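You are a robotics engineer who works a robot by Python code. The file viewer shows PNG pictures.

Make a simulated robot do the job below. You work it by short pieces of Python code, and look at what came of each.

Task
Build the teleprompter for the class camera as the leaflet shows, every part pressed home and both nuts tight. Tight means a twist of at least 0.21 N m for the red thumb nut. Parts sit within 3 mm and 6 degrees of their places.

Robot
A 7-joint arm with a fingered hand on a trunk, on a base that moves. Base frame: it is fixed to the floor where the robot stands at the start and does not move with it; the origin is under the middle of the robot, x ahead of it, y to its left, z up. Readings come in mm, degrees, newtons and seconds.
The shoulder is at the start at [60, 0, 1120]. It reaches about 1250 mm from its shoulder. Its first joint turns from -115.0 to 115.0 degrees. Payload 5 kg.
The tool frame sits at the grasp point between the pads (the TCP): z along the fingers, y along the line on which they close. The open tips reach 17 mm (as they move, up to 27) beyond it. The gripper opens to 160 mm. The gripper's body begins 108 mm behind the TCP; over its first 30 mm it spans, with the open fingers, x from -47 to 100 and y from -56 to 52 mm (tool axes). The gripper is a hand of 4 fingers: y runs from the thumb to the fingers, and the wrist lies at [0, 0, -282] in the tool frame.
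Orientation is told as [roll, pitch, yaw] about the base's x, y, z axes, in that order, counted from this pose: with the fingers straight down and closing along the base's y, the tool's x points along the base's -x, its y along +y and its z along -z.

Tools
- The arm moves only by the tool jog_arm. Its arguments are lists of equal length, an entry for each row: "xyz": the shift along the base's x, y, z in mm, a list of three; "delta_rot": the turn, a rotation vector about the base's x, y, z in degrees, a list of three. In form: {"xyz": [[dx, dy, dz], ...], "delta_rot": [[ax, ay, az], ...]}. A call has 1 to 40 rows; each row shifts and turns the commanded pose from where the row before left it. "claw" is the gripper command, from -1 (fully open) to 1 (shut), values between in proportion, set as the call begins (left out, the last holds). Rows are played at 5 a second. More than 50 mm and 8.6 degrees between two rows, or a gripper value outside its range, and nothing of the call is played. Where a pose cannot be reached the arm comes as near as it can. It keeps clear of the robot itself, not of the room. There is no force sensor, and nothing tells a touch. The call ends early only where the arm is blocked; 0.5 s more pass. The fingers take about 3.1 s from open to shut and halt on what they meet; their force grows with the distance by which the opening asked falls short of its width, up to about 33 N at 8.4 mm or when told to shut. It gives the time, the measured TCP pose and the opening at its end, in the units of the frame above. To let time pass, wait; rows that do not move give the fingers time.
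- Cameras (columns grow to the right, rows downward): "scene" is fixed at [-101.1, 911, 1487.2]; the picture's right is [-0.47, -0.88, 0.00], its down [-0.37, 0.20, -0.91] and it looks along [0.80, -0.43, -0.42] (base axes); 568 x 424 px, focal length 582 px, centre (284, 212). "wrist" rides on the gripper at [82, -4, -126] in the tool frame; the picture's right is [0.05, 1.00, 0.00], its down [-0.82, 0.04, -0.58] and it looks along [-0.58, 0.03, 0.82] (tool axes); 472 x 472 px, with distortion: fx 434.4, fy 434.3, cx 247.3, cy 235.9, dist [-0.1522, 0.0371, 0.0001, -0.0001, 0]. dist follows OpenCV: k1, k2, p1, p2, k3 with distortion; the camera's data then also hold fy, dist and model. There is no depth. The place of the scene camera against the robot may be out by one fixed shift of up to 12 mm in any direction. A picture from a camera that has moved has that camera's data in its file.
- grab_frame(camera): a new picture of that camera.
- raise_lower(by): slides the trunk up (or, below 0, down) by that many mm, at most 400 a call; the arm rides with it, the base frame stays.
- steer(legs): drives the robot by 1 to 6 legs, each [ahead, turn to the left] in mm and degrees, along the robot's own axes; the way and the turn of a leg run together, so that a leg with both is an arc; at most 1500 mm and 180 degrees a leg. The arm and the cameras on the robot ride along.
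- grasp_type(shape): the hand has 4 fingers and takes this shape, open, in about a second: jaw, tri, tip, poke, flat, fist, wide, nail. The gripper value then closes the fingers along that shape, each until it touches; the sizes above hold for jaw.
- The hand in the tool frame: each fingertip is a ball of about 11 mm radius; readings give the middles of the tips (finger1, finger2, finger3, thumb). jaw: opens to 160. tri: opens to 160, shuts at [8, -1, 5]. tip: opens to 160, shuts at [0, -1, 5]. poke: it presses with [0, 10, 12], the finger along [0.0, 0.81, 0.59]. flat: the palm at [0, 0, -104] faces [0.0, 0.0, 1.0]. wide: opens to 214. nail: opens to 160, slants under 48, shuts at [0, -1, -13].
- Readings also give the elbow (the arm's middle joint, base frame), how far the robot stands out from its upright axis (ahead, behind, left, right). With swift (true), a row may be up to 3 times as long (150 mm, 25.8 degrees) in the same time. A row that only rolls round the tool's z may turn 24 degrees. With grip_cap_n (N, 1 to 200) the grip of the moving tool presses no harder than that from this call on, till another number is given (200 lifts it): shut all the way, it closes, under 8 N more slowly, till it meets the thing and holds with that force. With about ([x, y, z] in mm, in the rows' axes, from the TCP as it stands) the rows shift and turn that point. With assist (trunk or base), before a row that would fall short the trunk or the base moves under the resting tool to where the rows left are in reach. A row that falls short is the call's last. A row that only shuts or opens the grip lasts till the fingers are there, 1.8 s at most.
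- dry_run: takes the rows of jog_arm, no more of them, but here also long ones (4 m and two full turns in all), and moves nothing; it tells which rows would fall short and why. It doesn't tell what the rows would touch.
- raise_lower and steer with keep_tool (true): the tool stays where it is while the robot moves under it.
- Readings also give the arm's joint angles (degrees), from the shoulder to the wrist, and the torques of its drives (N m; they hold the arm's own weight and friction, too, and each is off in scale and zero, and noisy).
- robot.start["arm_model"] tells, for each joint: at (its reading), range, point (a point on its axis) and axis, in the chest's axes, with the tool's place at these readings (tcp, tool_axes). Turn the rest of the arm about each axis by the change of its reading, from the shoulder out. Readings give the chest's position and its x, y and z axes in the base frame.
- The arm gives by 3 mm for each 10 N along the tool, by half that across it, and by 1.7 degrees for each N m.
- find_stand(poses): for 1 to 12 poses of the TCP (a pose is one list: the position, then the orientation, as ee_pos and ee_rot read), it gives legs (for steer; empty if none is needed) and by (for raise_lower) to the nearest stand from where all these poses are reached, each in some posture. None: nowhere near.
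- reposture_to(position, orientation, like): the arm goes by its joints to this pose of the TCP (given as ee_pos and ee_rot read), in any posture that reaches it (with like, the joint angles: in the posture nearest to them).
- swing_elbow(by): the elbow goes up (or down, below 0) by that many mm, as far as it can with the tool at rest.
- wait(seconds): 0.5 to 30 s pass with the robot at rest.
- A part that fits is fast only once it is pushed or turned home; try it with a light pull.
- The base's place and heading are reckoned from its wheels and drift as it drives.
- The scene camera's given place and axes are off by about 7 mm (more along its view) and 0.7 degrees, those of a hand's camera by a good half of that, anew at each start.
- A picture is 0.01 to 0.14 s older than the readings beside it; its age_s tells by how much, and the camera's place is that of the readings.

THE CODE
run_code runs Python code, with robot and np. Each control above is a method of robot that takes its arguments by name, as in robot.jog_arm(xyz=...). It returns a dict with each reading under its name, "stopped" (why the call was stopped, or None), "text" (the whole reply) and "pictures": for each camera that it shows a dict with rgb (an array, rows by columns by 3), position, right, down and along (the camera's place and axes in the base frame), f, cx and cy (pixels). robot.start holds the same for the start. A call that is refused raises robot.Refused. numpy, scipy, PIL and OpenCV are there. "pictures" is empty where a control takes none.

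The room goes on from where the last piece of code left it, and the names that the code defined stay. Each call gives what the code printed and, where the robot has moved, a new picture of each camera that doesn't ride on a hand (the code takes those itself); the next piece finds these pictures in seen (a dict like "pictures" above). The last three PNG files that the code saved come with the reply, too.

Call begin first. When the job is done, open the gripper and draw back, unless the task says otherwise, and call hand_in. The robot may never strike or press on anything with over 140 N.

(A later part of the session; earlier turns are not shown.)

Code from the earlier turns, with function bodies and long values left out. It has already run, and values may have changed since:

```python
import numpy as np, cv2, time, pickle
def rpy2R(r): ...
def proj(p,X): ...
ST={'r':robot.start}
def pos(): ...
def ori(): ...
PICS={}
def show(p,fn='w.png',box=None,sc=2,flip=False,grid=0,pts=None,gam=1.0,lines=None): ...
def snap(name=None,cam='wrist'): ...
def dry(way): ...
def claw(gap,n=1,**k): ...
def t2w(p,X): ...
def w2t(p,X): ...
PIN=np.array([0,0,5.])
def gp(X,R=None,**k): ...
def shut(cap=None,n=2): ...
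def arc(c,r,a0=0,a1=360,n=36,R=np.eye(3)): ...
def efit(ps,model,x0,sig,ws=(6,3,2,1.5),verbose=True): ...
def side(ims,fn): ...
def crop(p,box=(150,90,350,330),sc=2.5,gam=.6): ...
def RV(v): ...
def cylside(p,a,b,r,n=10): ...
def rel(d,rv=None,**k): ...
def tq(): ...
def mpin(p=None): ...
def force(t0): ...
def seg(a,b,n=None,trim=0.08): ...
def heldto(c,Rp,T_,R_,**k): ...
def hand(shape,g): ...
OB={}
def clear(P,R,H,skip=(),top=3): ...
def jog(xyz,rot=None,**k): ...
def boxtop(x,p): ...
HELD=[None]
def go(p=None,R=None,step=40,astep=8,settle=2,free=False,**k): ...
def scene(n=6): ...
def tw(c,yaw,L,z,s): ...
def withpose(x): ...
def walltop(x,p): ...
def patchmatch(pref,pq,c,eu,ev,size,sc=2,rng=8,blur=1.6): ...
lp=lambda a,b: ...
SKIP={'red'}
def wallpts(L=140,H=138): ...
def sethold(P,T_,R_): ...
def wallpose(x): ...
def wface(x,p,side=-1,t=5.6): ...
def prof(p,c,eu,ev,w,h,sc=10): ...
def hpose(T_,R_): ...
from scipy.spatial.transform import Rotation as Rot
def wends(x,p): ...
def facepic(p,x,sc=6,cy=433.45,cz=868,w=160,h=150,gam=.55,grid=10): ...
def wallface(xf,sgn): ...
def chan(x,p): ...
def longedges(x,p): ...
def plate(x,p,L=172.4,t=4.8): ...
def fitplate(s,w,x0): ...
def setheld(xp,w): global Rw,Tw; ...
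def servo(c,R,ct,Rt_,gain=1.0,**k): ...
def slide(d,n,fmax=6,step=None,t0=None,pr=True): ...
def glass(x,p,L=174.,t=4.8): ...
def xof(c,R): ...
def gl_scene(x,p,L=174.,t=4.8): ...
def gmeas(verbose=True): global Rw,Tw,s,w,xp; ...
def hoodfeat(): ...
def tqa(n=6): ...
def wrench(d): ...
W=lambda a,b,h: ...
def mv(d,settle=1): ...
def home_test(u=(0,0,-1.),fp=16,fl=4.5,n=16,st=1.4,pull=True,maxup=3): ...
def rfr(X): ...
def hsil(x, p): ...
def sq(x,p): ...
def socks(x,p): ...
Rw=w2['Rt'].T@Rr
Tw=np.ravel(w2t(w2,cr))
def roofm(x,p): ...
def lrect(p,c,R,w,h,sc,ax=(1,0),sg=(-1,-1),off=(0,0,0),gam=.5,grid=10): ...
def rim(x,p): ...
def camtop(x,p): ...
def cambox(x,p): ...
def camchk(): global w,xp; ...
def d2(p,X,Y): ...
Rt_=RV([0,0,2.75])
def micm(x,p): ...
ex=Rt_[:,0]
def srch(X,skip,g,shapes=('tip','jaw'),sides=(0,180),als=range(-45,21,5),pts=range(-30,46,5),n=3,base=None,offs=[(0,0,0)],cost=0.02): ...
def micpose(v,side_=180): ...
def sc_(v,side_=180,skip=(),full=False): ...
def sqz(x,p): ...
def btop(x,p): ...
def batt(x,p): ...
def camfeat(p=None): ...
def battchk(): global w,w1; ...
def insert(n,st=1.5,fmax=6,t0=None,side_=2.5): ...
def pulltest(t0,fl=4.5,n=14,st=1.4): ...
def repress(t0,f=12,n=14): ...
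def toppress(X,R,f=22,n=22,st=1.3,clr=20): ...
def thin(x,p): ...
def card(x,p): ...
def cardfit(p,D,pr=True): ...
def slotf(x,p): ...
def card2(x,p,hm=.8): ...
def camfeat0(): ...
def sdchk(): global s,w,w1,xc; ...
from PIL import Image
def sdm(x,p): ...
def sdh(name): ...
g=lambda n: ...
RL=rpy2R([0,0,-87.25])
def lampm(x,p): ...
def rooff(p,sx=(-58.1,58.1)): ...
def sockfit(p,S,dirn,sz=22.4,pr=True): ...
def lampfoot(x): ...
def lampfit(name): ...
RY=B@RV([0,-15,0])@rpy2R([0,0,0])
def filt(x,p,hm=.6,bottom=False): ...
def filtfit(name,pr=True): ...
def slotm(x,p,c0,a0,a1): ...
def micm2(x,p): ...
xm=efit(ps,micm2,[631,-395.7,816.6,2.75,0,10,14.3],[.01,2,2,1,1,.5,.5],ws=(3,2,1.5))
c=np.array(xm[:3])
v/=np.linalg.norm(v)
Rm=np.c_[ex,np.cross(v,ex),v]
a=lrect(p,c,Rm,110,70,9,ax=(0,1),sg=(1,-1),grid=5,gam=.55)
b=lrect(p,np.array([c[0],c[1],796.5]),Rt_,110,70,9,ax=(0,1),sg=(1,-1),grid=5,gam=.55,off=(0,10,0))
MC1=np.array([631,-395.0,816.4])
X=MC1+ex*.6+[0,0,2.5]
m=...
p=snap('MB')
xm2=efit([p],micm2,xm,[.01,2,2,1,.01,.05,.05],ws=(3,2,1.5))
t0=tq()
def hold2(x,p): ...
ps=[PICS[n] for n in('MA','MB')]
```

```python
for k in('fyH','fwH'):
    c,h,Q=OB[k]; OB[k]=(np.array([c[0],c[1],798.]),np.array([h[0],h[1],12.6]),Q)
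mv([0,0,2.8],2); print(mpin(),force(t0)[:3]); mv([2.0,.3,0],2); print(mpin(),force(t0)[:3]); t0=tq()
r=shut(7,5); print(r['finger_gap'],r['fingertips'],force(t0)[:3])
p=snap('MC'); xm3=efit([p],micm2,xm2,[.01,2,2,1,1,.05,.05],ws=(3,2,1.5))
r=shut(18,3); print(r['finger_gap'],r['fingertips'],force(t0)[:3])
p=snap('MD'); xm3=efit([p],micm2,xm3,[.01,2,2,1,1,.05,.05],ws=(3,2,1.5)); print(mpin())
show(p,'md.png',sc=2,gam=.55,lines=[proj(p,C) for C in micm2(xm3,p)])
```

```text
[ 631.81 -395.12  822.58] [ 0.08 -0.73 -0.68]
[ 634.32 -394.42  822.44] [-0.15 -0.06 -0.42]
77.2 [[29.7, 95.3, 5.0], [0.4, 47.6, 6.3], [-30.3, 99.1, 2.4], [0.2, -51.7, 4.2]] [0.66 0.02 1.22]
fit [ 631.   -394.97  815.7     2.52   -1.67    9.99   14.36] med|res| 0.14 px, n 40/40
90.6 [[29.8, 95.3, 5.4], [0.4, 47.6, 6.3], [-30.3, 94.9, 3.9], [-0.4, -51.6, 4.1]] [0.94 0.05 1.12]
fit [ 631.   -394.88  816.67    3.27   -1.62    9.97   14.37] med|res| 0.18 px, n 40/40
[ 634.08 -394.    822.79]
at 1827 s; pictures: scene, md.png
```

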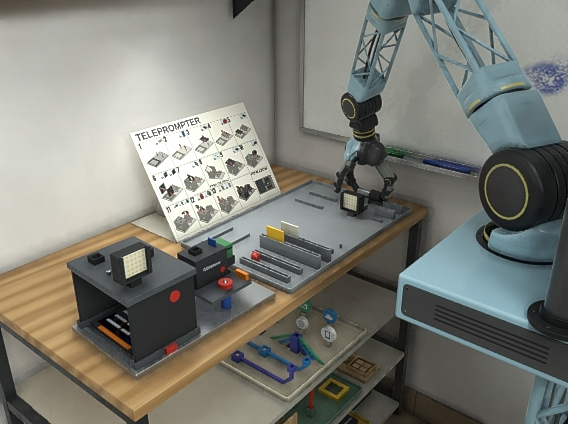

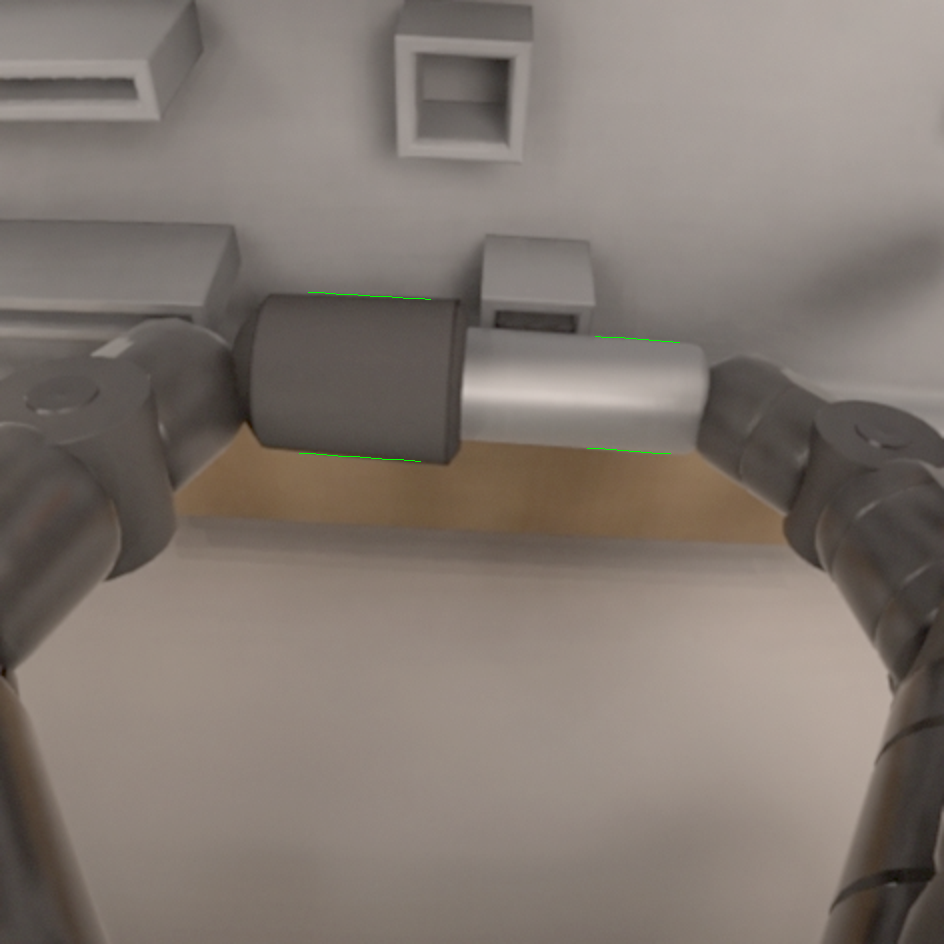

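```python
for i in range(3):
    mv([0,0,3]); print(mpin().round(1),force(t0)[:3].round(1))
mv([0,0,0],1); p=snap('ME'); show(p,'me.png',box=(60,80,420,300),sc=2.6,gam=.55); print(ST['r']['fingertips'])
```

```text
[ 633.9 -395.4  824.8] [ 2.5 -1.  -2.1]
[ 634.  -394.7  827.7] [ 0.9 -0.9 -3.5]
[ 634.1 -394.5  831. ] [ 0.4  0.4 -2.5]
[[29.8, 95.3, 5.4], [0.4, 47.6, 6.3], [-30.3, 94.9, 3.9], [-0.2, -50.6, 4.3]]
at 1829 s; pictures: scene, me.png
```

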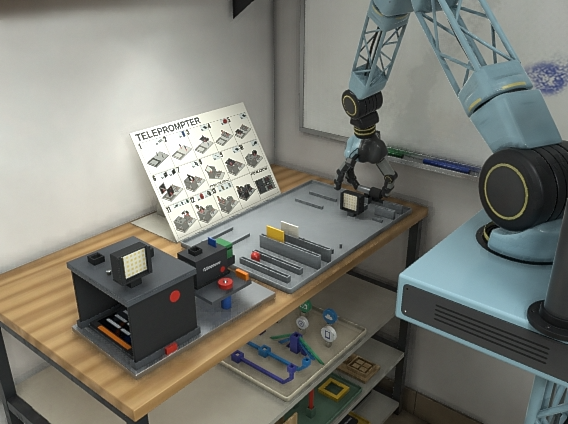

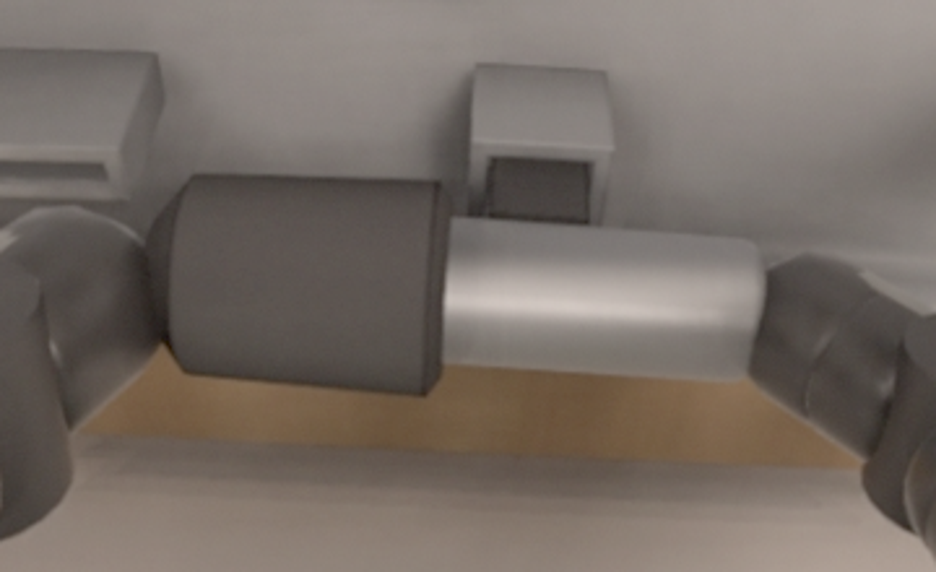

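```python
for i in range(5):
    mv([0,0,3.2]); print(mpin().round(1),force(t0)[:3].round(1))
mv([0,0,0],2); p=snap('MF'); print(ST['r']['fingertips'])
show(p,'mf.png',box=(60,60,420,300),sc=2.6,gam=.55)
```

```text
[ 633.9 -395.2  833.5] [ 0.8 -0.3 -2.3]
[ 633.9 -394.8  837.9] [ 0.3 -0.2 -0.5]
[ 633.7 -396.3  842. ] [ 0.2 -0.4 -0.1]
[ 634.1 -394.8  844.5] [ 0.2  0.3 -1.2]
[ 632.9 -394.6  847.5] [-0.4 -0.  -1.6]
[[29.8, 95.3, 5.4], [0.4, 47.6, 6.3], [-30.3, 94.9, 3.9], [-0.2, -50.6, 4.3]]
at 1833 s; pictures: scene, mf.png
```

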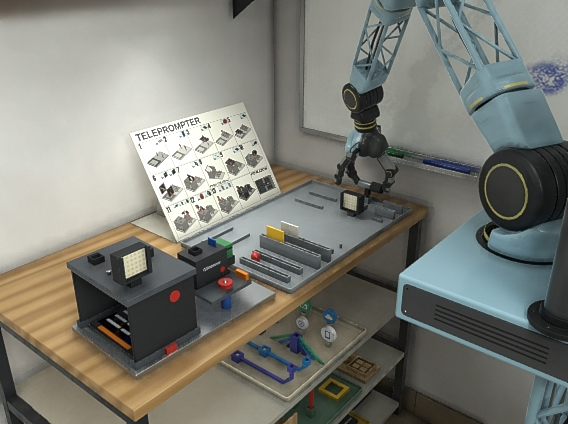

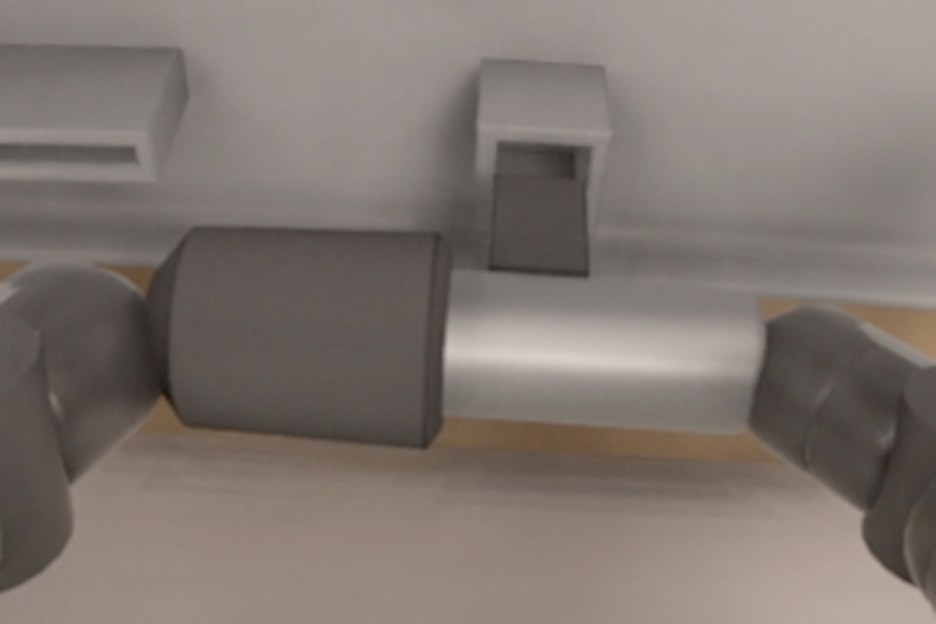

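```python
MD_=[7.,-12.9]
def micw(x,p):
    c,R=wallpose(x); hw,lb=x[6:8] if len(x)>6 else MD_; W=lambda a,b,h:c+R@np.array([a,b,h]); e=R[:,0]
    s=np.sign((p['position']-c)@R[:,1])
    C=cylside(p,c+e*10,c+e*27,10,8)+cylside(p,c-e*17,c-e*27,14.45,6)+cylside(p,c-e*34,c-e*44,13.9,6)
    C+=[seg(W(-hw,s*hw,-31),W(hw,s*hw,-31),10,.15),seg(W(-hw,s*hw,-29),W(-hw,s*hw,-10),8),seg(W(hw,s*hw,-29),W(hw,s*hw,-10),8)]
    v=p['position']-c; v-=e*(v@e); v/=np.linalg.norm(v)
    C+=[arc(c+e*lb,10,-50,50,9,np.c_[v,np.cross(e,v),e])]
    return C
x0=np.r_[MC1+ex*12.4+[0,0,24.7],2.75,0,0,MD_]
xk=efit([p],micw,x0,[1.5,1.5,1,1.5,3,1.5,.5,1],ws=(3,2,1.5)); MD_=list(xk[6:]); xg=xk[:6]; setheld(xg,p)
show(p,'mg.png',box=(60,60,420,300),sc=2.6,gam=.55,lines=[proj(p,C) for C in micw(xg,p)])
MSPH=[[a,0,0,14.5] for a in(-40,-27)]+[[a,0,0,10] for a in(-5,8,20)]+[[0,0,-24,7],[0,0,-14,7]]
sethold(MSPH,Tw,Rw); OB.pop('mic'); OB.pop('foam'); SKIP.clear()
OB['micH']=(np.array([643.4,-394.5,794.]),np.array([10.3,10.3,9.5]),Rt_); OB['L2f']=(np.array([626.8,-350.6,794.]),np.array([10.3,10.3,9.5]),Rt_)
Rp=RV([0,0,-89.5]); Rk=Rp@Rw.T; Pk=np.array([607.95,281.6,932.4])-Rk@Tw
print(Rot.from_matrix(Rk@rpy2R([0,0,0]).T).as_euler('xyz',degrees=True),Pk,clear(Pk,Rk,hand('tip',77),(),5))
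dry([(np.array([630,-340,900]),RY),(np.array([620,0,1000]),RV([0,0,-45])@RY),(Pk+[0,-30,60],Rk),(Pk,Rk)])
```

```text
fit [ 642.38 -392.84  843.36    3.18   -3.25   -1.4     6.91  -11.65] med|res| 0.15 px, n 72/75
held [2.21 9.37 8.55] [-168.3     1.59   90.1 ]
[  -1.61  -11.69 -179.39] [607.47 290.72 941.48] [(np.float64(4.7), 'roof', 'thumb'), (np.float64(8.3), 'sd', 'f2'), (np.float64(17.0), 'back', 'thumb'), (np.float64(21.3), 'roofH', 'thumb'), (np.float64(22.4), 'cam', 'f2')]
every row is in reach
fingertips at the last pose, as now bent (base frame): [[967.0, 486.0, 927.0], [923.0, 520.0, 933.0], [912.0, 465.0, 940.0], [890.0, 613.0, 938.0]]
at 1833 s; pictures: scene, mg.png
```

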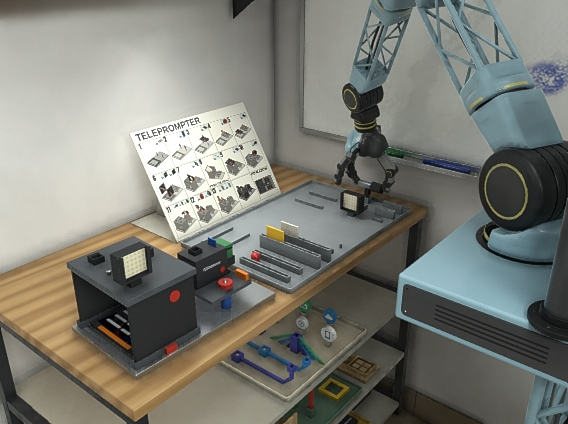

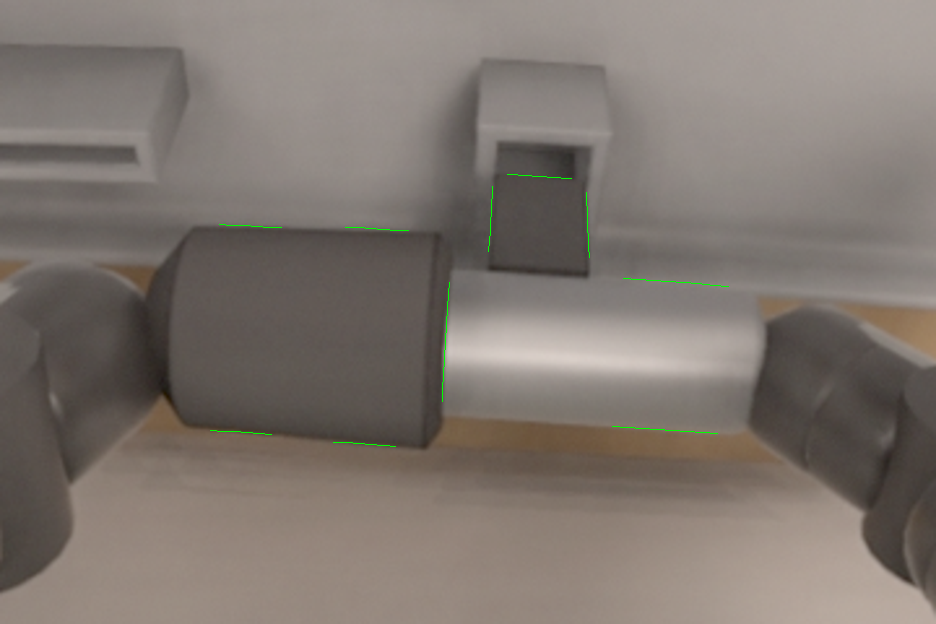

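```python
pD=PICS['MD']
Tw0=np.ravel(w2t(pD,MC1+ex*12.4)); Rw0=pD['Rt'].T@RV([0,0,2.9]); print(Tw0)
MD_=[6.9,-12.,10,14.45,13.9,31.]
def micw(x,p):
    c,R=wallpose(x); hw,lb,r1,r2,r3,Lf=x[6:12] if len(x)>6 else MD_; W=lambda a,b,h:c+R@np.array([a,b,h]); e=R[:,0]
    s=np.sign((p['position']-c)@R[:,1])
    C=cylside(p,c+e*10,c+e*27,r1,8)+cylside(p,c-e*17,c-e*27,r2,6)+cylside(p,c-e*34,c-e*44,r3,6)
    C+=[seg(W(-hw,s*hw,-Lf),W(hw,s*hw,-Lf),10,.15),seg(W(-hw,s*hw,-29),W(-hw,s*hw,-10),8),seg(W(hw,s*hw,-29),W(hw,s*hw,-10),8)]
    v=p['position']-c; v-=e*(v@e); v/=np.linalg.norm(v)
    C+=[arc(c+e*lb,10,-50,50,9,np.c_[v,np.cross(e,v),e])]
    return C
p=PICS['MF']; x0=np.r_[xof(np.ravel(t2w(p,Tw0)),p['Rt']@Rw0),MD_]; print(x0)
xk=efit([p],micw,x0,[1.5,.5,.1,1.5,3,1,.5,1,.5,.5,.5,.3],ws=(3,2,1.5)); MD_=list(xk[6:]); xg=xk[:6]; setheld(xg,p); sethold(MSPH,Tw,Rw)
rel([0,25,22],step=10); gp([630,-345,925],RY,step=20); gp([625,-150,985],RY); gp([620,30,1000],RV([0,0,-45])@RY)
Rk=Rp@Rw.T
heldto([608,270,990],Rp,Tw,Rw,settle=3)
def micfit(name):
    p=snap(name); x0=xof(np.ravel(t2w(p,Tw)),p['Rt']@Rw); x=efit([p],micw,x0,[.4,.4,.4,1,3,1],ws=(3,2,1.5),verbose=False); c,R=wallpose(x); print('mic',x,'foot',c+R@[0,0,-31]); return p,x
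p,xg=micfit('MG')
show(p,'mh.png',sc=2,gam=.55,lines=[proj(p,C) for C in micw(xg,p)+sqz([607.95,281.6,911,20.5,20.5],p)])
```

```text
[ 0.78  9.32 11.34]
[ 642.44 -394.94  841.04    2.95   -0.05   -0.24    6.9   -12.     10.     14.45   13.9    31.  ]
fit [ 642.74 -394.92  841.04    3.39   -2.61   -1.28    7.02  -11.93   10.44   14.72   14.23   30.97] med|res| 0.18 px, n 72/75
held [ 0.78  9.62 11.33] [-167.66    1.53   89.88]
mic [609.24 271.37 989.1  -89.22   0.27   0.07] foot [609.38 271.41 958.1 ]
at 1841 s; pictures: scene, mh.png
```

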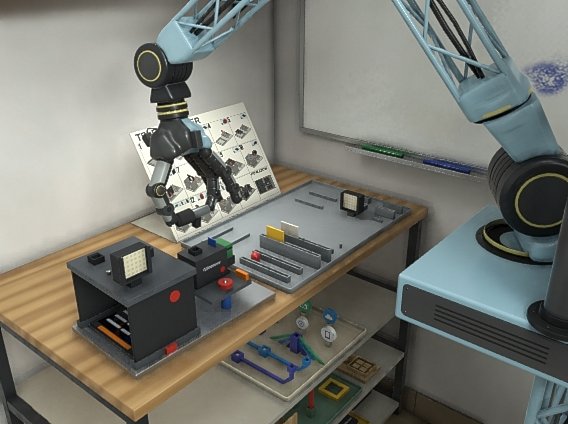

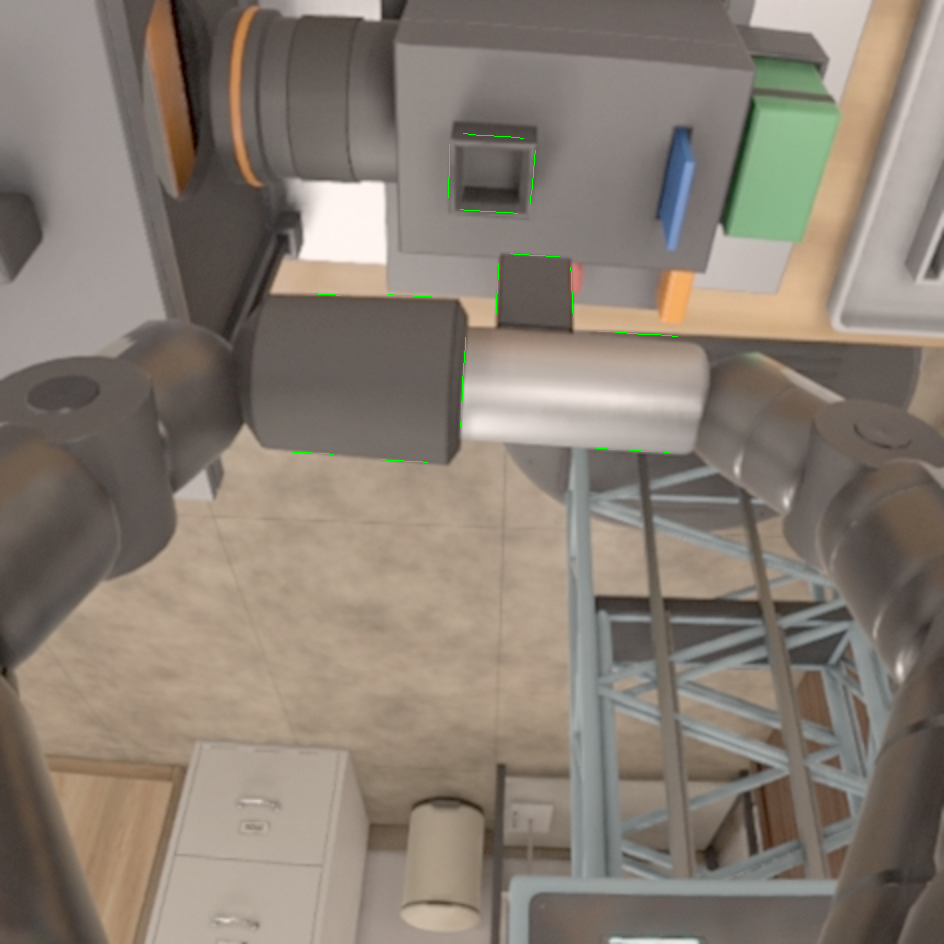

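```python
sh=efit([p],sqz,[607.95,281.6,911,20.5,20.5],[1.5,1.5,.01,.05,.05],ws=(2,1.5))
c,Rc=wallpose(xg); f=c+Rc@[0,0,-31]
rel([sh[0]-f[0],sh[1]-f[1],935-f[2]],step=12); p,xg=micfit('MH'); sh=efit([p],sqz,sh,[1.5,1.5,.01,.05,.05],ws=(2,1.5))
c,Rc=wallpose(xg); f=c+Rc@[0,0,-31]
rel([sh[0]-f[0],sh[1]-f[1],919-f[2]],step=8); p,xg=micfit('MI'); xs,C=sockfit(p,sh[:3],[1,0,0],20.5)
show(p,'mi.png',box=(20,60,420,300),sc=3,gam=.55,lines=[proj(p,c) for c in C+micw(xg,p)])
```

```text
fit [607.74 281.87 911.    20.49  20.48] med|res| 0.21 px, n 29/36
mic [607.34 280.67 965.71 -89.33   1.42   0.09] foot [608.1  280.73 934.72]
fit [606.41 281.77 911.    20.49  19.43] med|res| 0.11 px, n 27/36
mic [604.36 282.18 950.15 -90.     1.62   0.17] foot [605.23 282.27 919.17]
fit [606.08 281.7 ] med|res| 0.05 px, n 18/20
at 1843 s; pictures: scene, mi.png
```

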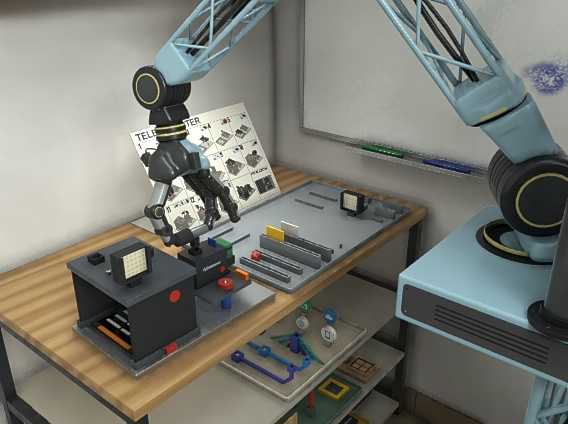

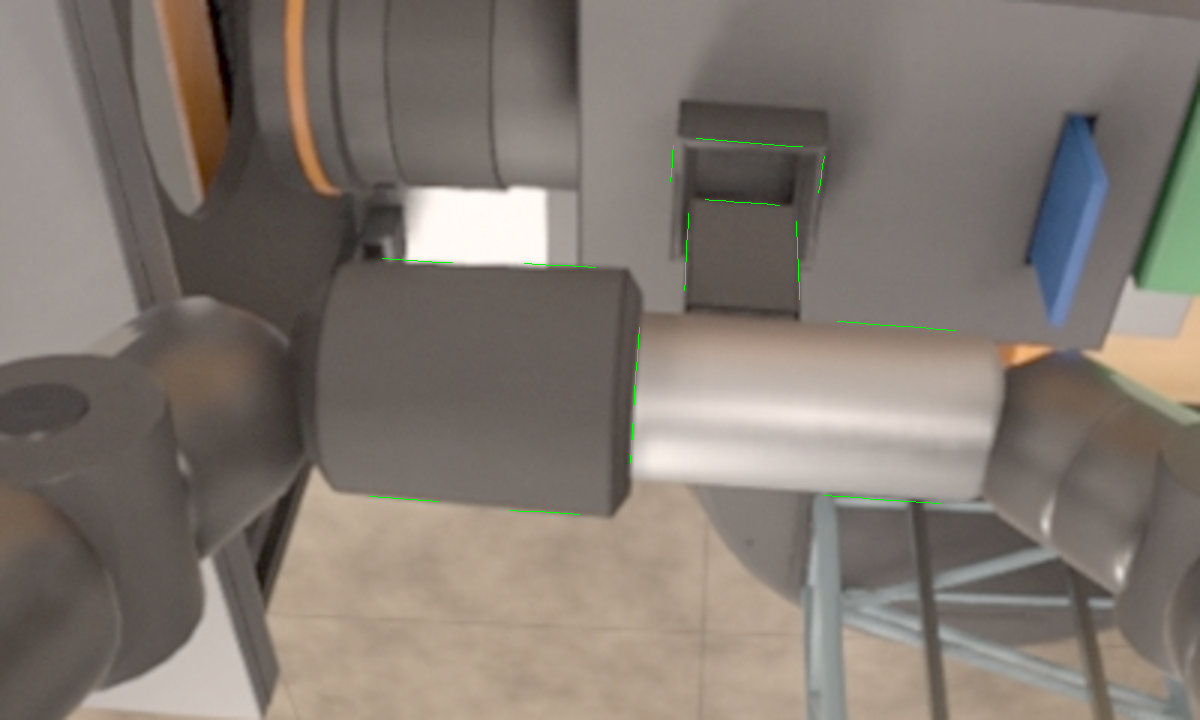

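```python
setheld(xg,p)
rel([1.7,-.5,-4],free=True,step=3); p,xg=micfit('MJ')
t0=insert(12,st=1.4,fmax=5)
p,xg=micfit('MK'); show(p,'mj.png',box=(20,60,420,300),sc=3,gam=.55,lines=[proj(p,c) for c in micw(xg,p)[:6]])
```

```text
held [ 0.25  9.59 11.74] [-166.25    1.21   90.64]
mic [605.87 281.86 946.03 -89.41   0.78   0.33] foot [606.29 282.04 915.04]
[606.1 282.8 944.2] [ 0.2 -0.6  0.5]
[605.9 284.3 943.2] [-0.  -0.5 -0.2]
[605.4 283.4 942. ] [-0.5 -0.4 -0.4]
[608.1 282.6 939.9] [-0.7 -0.7 -0.5]
[607.6 282.5 939.5] [-1.3 -0.9  0.3]
[606.2 282.8 937.6] [-1.4 -0.8  0.2]
[606.8 283.  937. ] [-0.4 -1.3  0.7]
[606.4 283.8 935.6] [-0.7 -1.  -1.2]
[607.1 283.9 933. ] [-0.4 -0.9 -0.6]
[606.3 283.1 933.3] [-0.6 -0.8  4.1]
[606.7 283.  933.1] [ 0.3 -0.7  4.9]
[606.8 283.  932.8] [ 3.3 -0.9  8.7]
mic [607.39 281.68 933.49 -89.5    2.45  -0.09] foot [608.71 281.64 902.52]
at 1850 s; pictures: scene, mj.png
```

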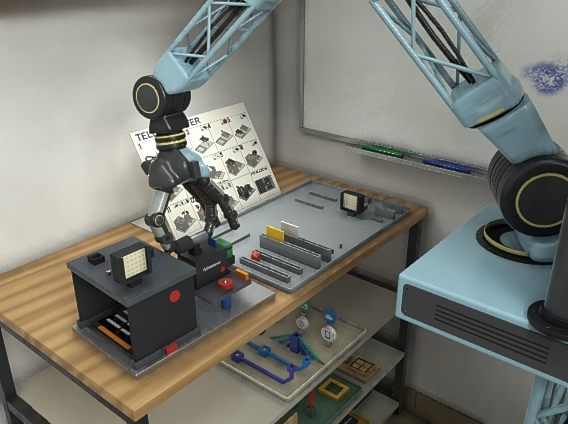

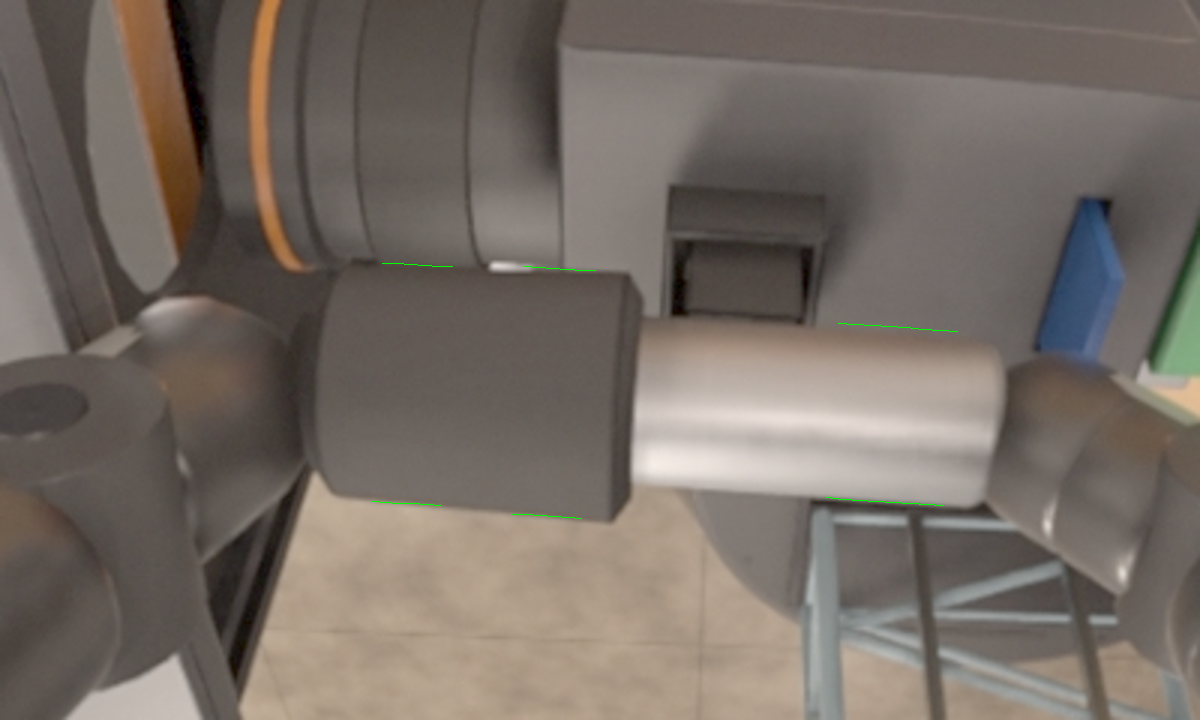

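```python
n=0
for i in range(8):
    mv([0,0,-1.2]); n+=1; f=force(t0); print(hpose(Tw,Rw)[0].round(1),f[:3].round(1))
    if f[2]>16: break
mv([0,0,0],2); p,xg=micfit('ML')
for j in range(16):
    mv([0,0,1.2]); f=force(t0); z=hpose(Tw,Rw)[0]; print('up',z.round(1),f[:3].round(1))
    if f[2]<-3.5 or z[2]>936.5: break
p2,xg2=micfit('MM')
side([crop(p,(170,90,380,260),3),crop(p2,(170,90,380,260),3)],'mk.png')
```

```text
[607.5 283.2 932.4] [ 1.9 -0.2 12.8]
[607.5 283.4 932.2] [ 2.8  0.  14. ]
[607.6 283.4 932.1] [ 0.8  0.9 16.9]
mic [607.63 281.96 933.26 -89.96   7.2    0.37] foot [611.52 282.16 902.51]
up [607.5 283.3 932.2] [ 0.4  1.  13.6]
up [607.5 283.3 932.3] [ 0.7  0.6 12.3]
up [607.5 283.3 932.5] [1.1 0.5 9.1]
up [607.5 283.2 932.7] [2.  0.7 7.2]
up [607.5 283.2 932.9] [2.3 0.6 3.8]
up [607.5 282.4 932. ] [3.1 0.9 1.5]
up [607.6 282.2 932.2] [ 3.1  1.5 -2.8]
up [607.5 282.3 932.6] [ 5.4  0.7 -4.5]
mic [607.23 281.68 932.61 -90.04   7.18   0.55] foot [611.1  281.97 901.85]
at 1856 s; pictures: scene, mk.png
```

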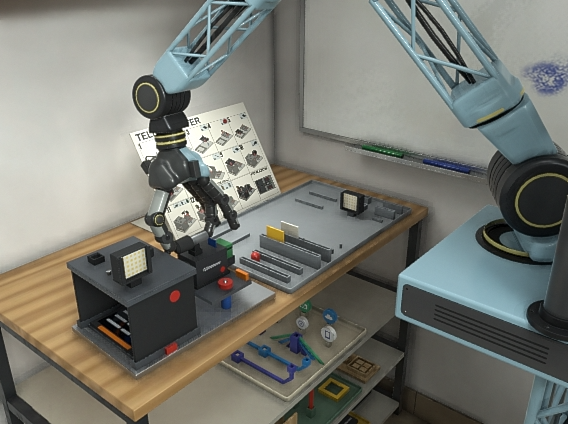

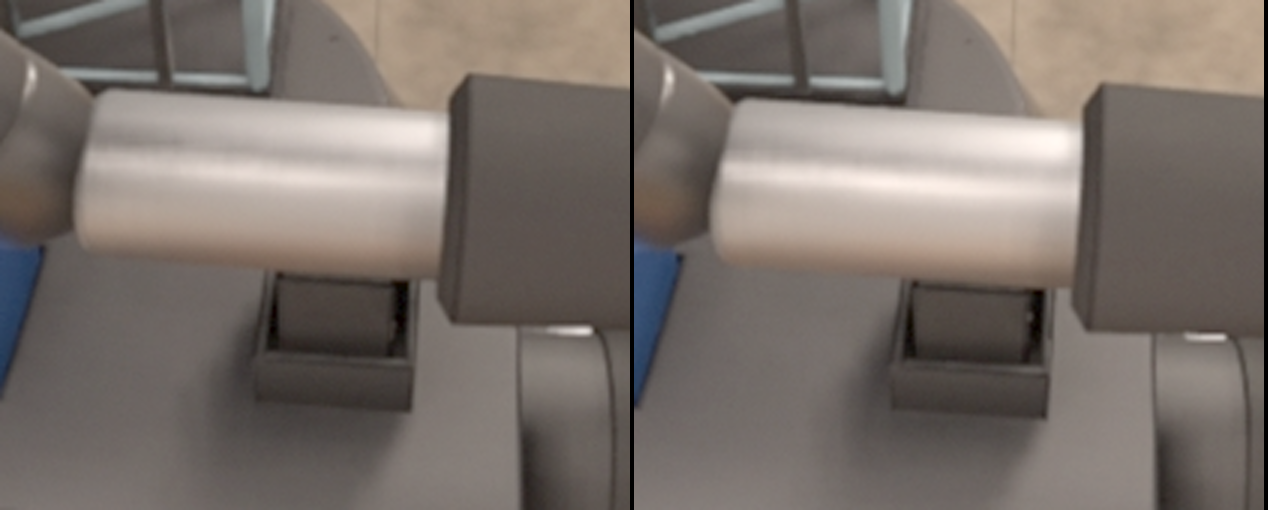

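```python
repress(t0,14)
r=claw(85.5,5); print(r['fingertips'],force(t0)[:3]); HELD[0]=None
for i in range(6):
    mv([0,0,3.5]); f=force(t0); print(mpin().round(1),f[:3].round(1))
    if abs(f[2])>5: break
rel([0,0,25],free=True,step=12)
p=snap('MN'); show(p,'ml.png',sc=2,gam=.6)
OB['mic']=(np.array([608,273.3,932.4]),np.array([10,21,10]),np.eye(3)); OB['foam']=(np.array([608,314,932.4]),np.array([14.5,20.3,14.5]),np.eye(3))
```

```text
repress [607.8 291.2 939.6] 14.3
[[29.8, 95.3, 5.4], [0.6, 48.0, 7.1], [-30.6, 94.8, 5.2], [-0.2, -50.6, 4.3]] [3.42 0.42 0.49]
[607.9 290.7 940.3] [ 4.4  0.7 -5.8]
at 1863 s; pictures: scene, ml.png
```

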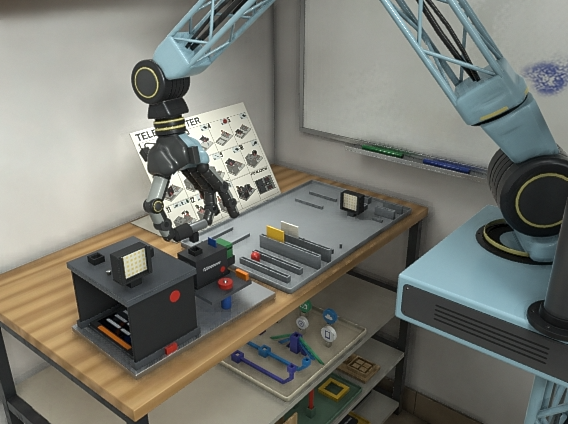

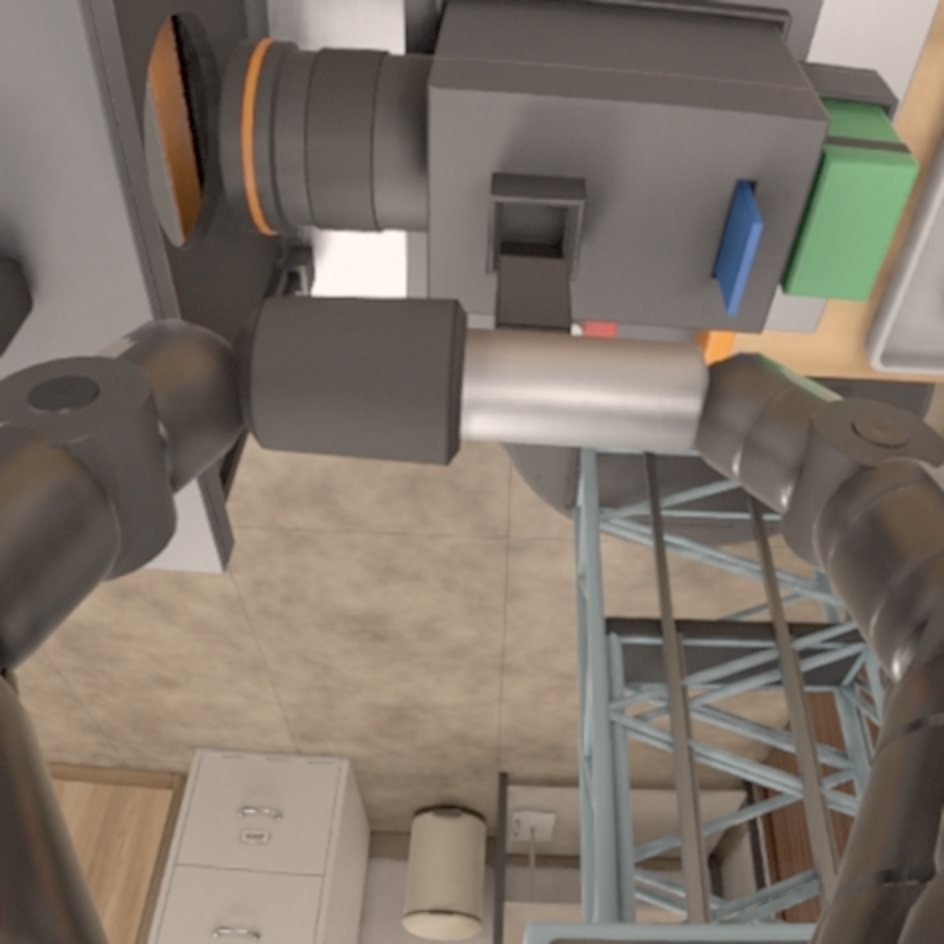

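```python
print(ST['r']['finger_gap'],ST['r']['fingertips'])
for k in('mic','foam'): OB.pop(k)
r=shut(18,2); print(r['finger_gap'],r['fingertips'])
p,xg=micfit('MO'); setheld(xg,p); sethold(MSPH,Tw,Rw)
xs,C=sockfit(p,[607,281.7,911],[1,0,0],20.5)
c,Rc=wallpose(xg); f=c+Rc@[0,0,-31]
rel([xs[0]+1-f[0],xs[1]-f[1],916-f[2]],step=6,free=True); p,xg=micfit('MP'); xs,C=sockfit(p,[xs[0],xs[1],911],[1,0,0],20.5)
show(p,'mm2.png',box=(20,60,420,300),sc=3,gam=.55,lines=[proj(p,c) for c in C+micw(xg,p)])
```

```text
90.4 [[29.8, 95.3, 5.4], [0.6, 48.0, 7.1], [-30.6, 94.8, 5.2], [-0.2, -50.6, 4.3]]
90.4 [[29.8, 95.3, 5.4], [0.6, 48.0, 7.1], [-30.6, 94.8, 5.2], [-0.2, -50.6, 4.3]]
mic [606.23 282.73 960.33 -90.19   1.02   0.46] foot [606.78 282.98 929.34]
held [-0.25  9.47 12.42] [-166.85    0.89   90.69]
fit [606.45 281.12] med|res| 0.19 px, n 20/20
mic [605.57 281.01 948.22 -90.28   0.92   0.51] foot [606.07 281.28 917.23]
fit [605.3  281.23] med|res| 0.23 px, n 20/20
at 1865 s; pictures: scene, mm2.png
```

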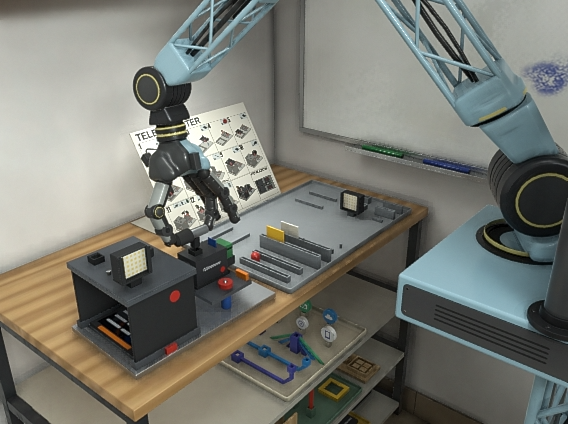

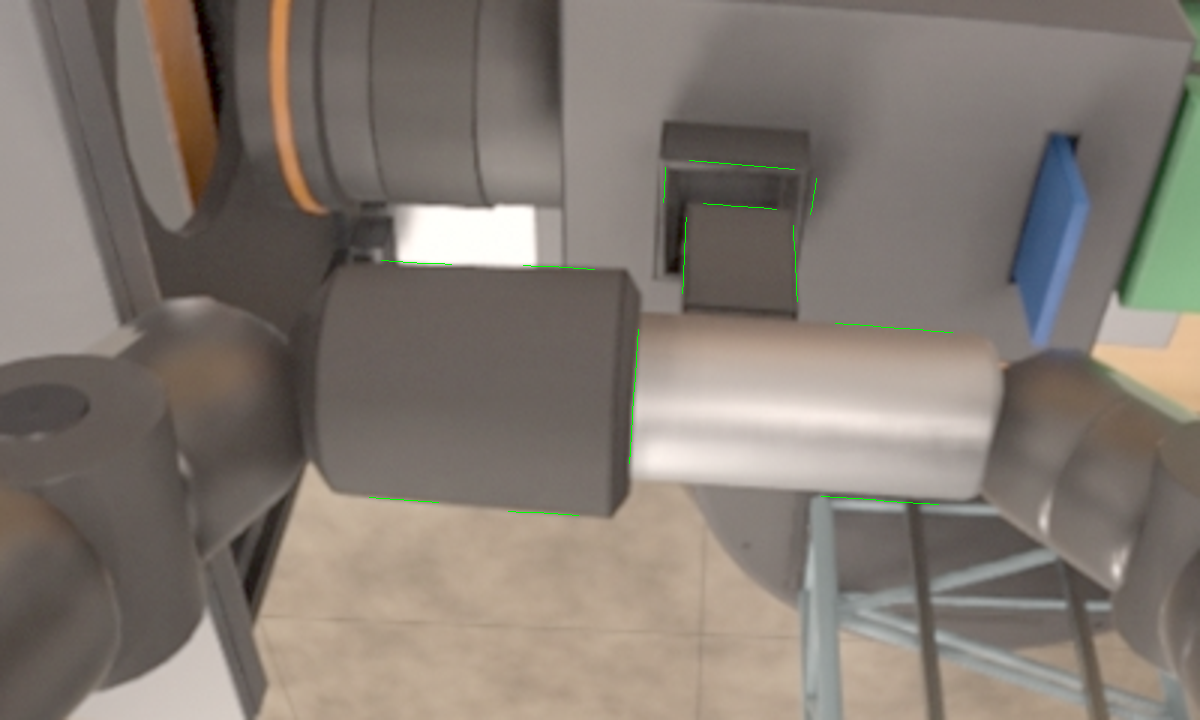

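```python
rel([.4,1.1,-2],free=True,step=3)
t0=insert(14,st=1.4,fmax=5)
for i in range(8):
    mv([0,0,-1.2]); f=force(t0); print(hpose(Tw,Rw)[0].round(1),f[:3].round(1))
    if f[2]>17: break
mv([0,0,0],2)
for j in range(10):
    mv([0,0,1.2]); f=force(t0)
    if f[2]<5: break
print(hpose(Tw,Rw)[0].round(1),f[:3].round(1))
if hpose(Tw,Rw)[0][2]<934.5:
    r=jog([[0,-1.7,0],[0,-1.7,0],[0,0,0],[0,0,0],[0,0,0]],claw=1-2*94.5/160); print(r['finger_gap'],r['fingertips'],force(t0)[:3],mpin())
p=snap('MQ'); show(p,'mn.png',box=(20,60,420,300),sc=3,gam=.55)
```

```text
[606.2 281.6 945.1] [ 0.7 -0.3  0.4]
[607.5 283.3 945.3] [0.7 0.5 0.1]
[607.6 282.9 941.7] [ 0.8 -0.5 -0.6]
[606.8 284.1 940. ] [ 1.   0.1 -0.6]
[607.9 283.2 940. ] [ 0.4 -0.  -0.5]
[606.5 282.8 938.6] [ 0.2 -0.7 -0.8]
[606.7 282.8 935.8] [-0.  -0.1  1.1]
[605.8 283.3 934.8] [ 0.2 -0.4  1.3]
[606.7 283.2 933.6] [-0.1 -0.5  0.3]
[606.6 283.1 933.1] [-0.5 -1.3  2.5]
[606.4 283.4 932.8] [-2.1  0.3  6.2]
[606.4 283.6 932.6] [-0.9  0.   9.3]
[606.3 283.4 932.4] [-0.7  1.5 12.9]
[607.  283.  932.6] [-1.7  0.  14.4]
[607.1 283.  932.4] [-3.3  0.4 17.9]
[607.  282.9 933.1] [-0.4 -1.4  4.6]
96.4 [[29.8, 95.3, 5.4], [0.3, 49.4, 7.4], [-30.6, 94.8, 5.2], [-0.2, -55.6, 3.4]] [0.96 2.75 1.27] [608.84 288.81 939.63]
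at 1878 s; pictures: scene, mn.png
```

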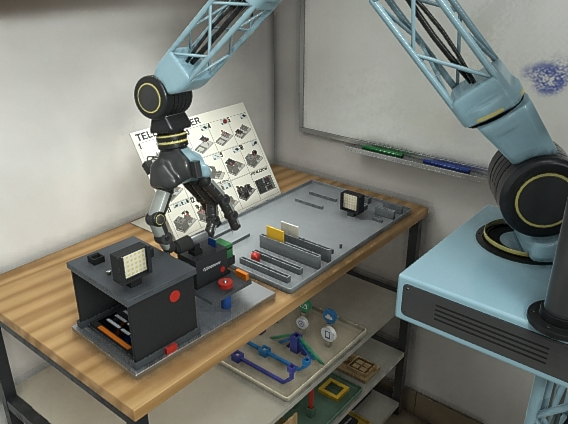

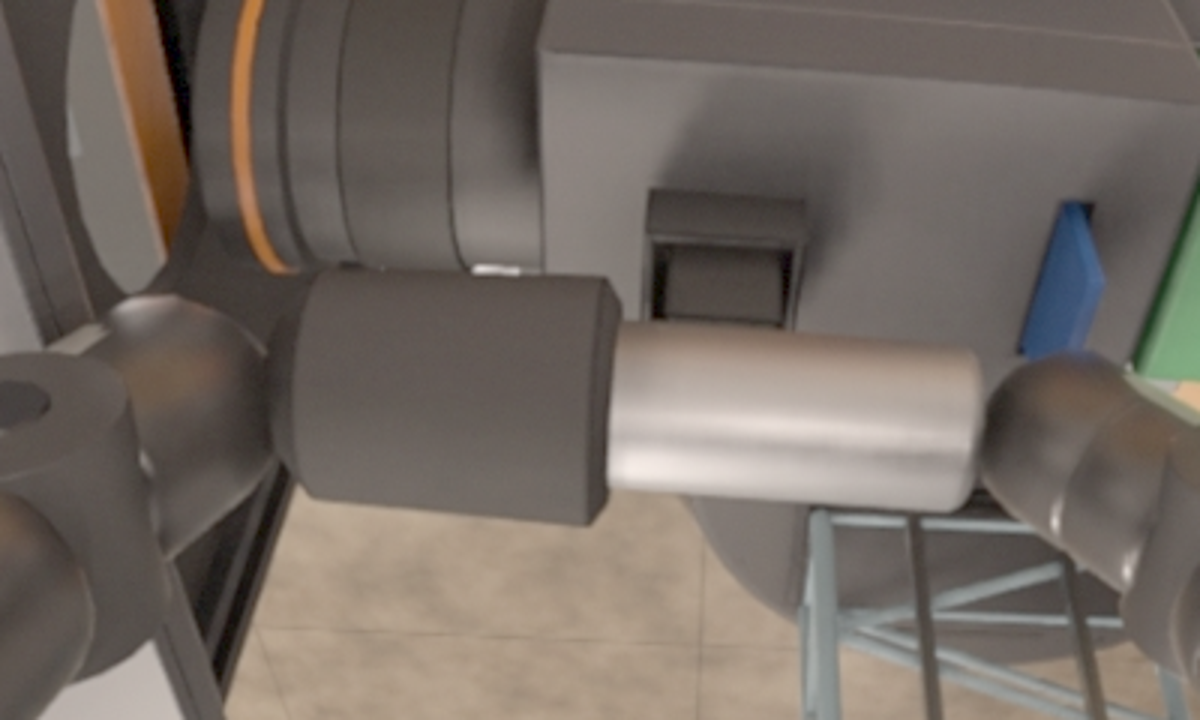

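```python
mv([0,1.0,0],2); print(force(t0)[:3]); ok=True
for i in range(7):
    mv([0,0,2.2]); f=force(t0); print(mpin().round(1),f[:3].round(1))
    if abs(f[2])>4: ok=False; break
if ok: rel([0,0,25],free=True,step=12)
p=snap('MR'); show(p,'mo.png',sc=2,gam=.6); print(ST['r']['finger_gap'],ST['r']['fingertips'])
```

```text
[-0.96 -6.3   0.18]
[608.6 287.8 940.3] [ 0.7 -2.9  2. ]
[609.3 287.2 943.1] [ 0.7 -3.4 -0. ]
[609.4 287.8 944.3] [ 0.6 -3.   0.7]
[608.2 289.2 947.5] [ 0.4 -2.   0.3]
[608.5 288.7 949.6] [ 0.2 -1.8  0.3]
[608.4 289.3 951.8] [ 0.6 -0.1  0.3]
[609.7 288.9 953.5] [0.8 0.1 1.3]
96.3 [[30.1, 125.4, -14.6], [0.4, 58.0, 6.8], [-29.8, 125.0, -14.7], [-0.7, -60.3, 4.0]]
at 1885 s; pictures: scene, mo.png
```

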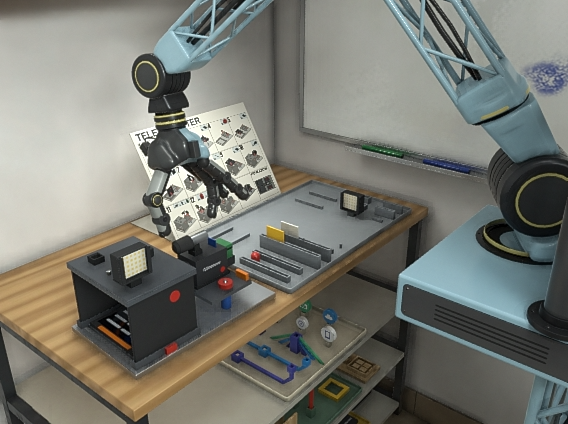

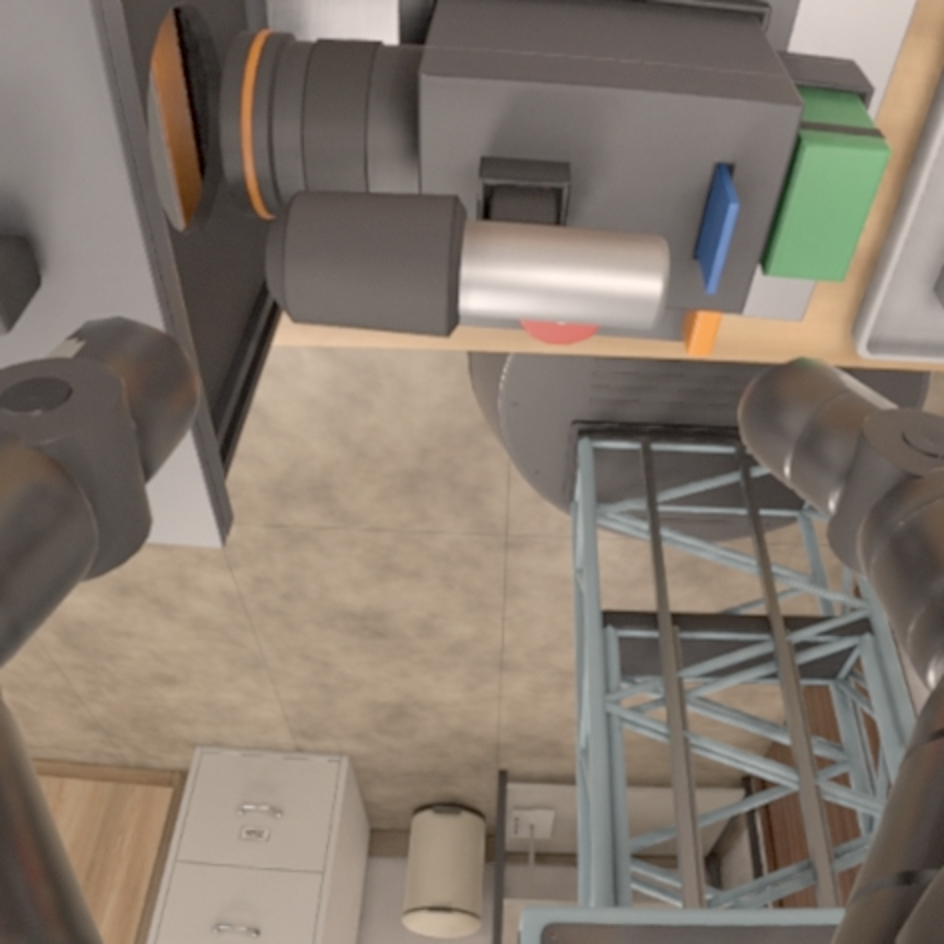

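```python
OB['mic']=(np.array([608,273.3,932.4]),np.array([10,21,10]),np.eye(3)); OB['foam']=(np.array([608,314,932.4]),np.array([14.5,20.3,14.5]),np.eye(3))
def ballpress(X,R,f=18,st=1.1,n=22,gapz=7):
    """shut hand; middle fingertip presses down on the point X"""
    tp=np.array(ST['r']['fingertips'][1]); X=np.array(X,float)
    ball=lambda:pos()+(ori() if np.shape(ori())==(3,3) else rpy2R(ori()))@tp
    go(X+[0,0,10.7+gapz+10]-R@tp,R,step=15); b=ball()
    rel([X[0]-b[0],X[1]-b[1],X[2]+10.7+gapz-b[2]],free=True,step=4); t0=tq(); out=[]
    for i in range(n):
        mv([0,0,-st]); F=force(t0); b=ball(); out.append((round(float(b[2]-10.7),1),round(float(F[2]),1)))
        if F[2]>f: break
    print(out,'ball',b.round(1),F[:3].round(1)); mv([0,0,0],2); mv([0,0,i*st*.5]); mv([0,0,i*st*.5+6])
R90=rpy2R([0,0,-90])
gp([600,275,1000],R90); r=shut(30,3); print(r['fingertips'])
ballpress([607.9,280.5,942.8],R90,f=19)
rel([0,0,25],free=True); claw(60,3)
gp([636,150,960],RL); gp([638,75,880],RL,settle=3)
p=snap('TA'); show(p,'ta.png',sc=2,gam=.6)
```

```text
[[29.9, 97.8, 2.5], [0.3, 6.0, 5.7], [-29.7, 97.8, 3.9], [-0.1, -10.4, 3.1]]
Traceback (most recent call last):
  File "code286", line 14, in <module>
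    ballpress([607.9,280.5,942.8],R90,f=19)
    ~~~~~~~~~^^^^^^^^^^^^^^^^^^^^^^^^^^^^^^
  File "code286", line 6, in ballpress
    go(X+[0,0,10.7+gapz+10]-R@tp,R,step=15); b=ball()
    ~~^^^^^^^^^^^^^^^^^^^^^^^^^^^^^^^^^^^^^
  File "code106", line 27, in go
    if c[0][0]<min(-0.5,c0-.3): raise Halt(f'model collision at {i}/{n}: {c}')
                                ^^^^^^^^^^^^^^^^^^^^^^^^^^^^^^^^^^^^^^^^^^^^^^
Halt: model collision at 2/2: [(np.float64(-9.0), 'mic', 'held'), (np.float64(1.3), 'foam', 'held')]
at 1893 s; pictures: scene
```

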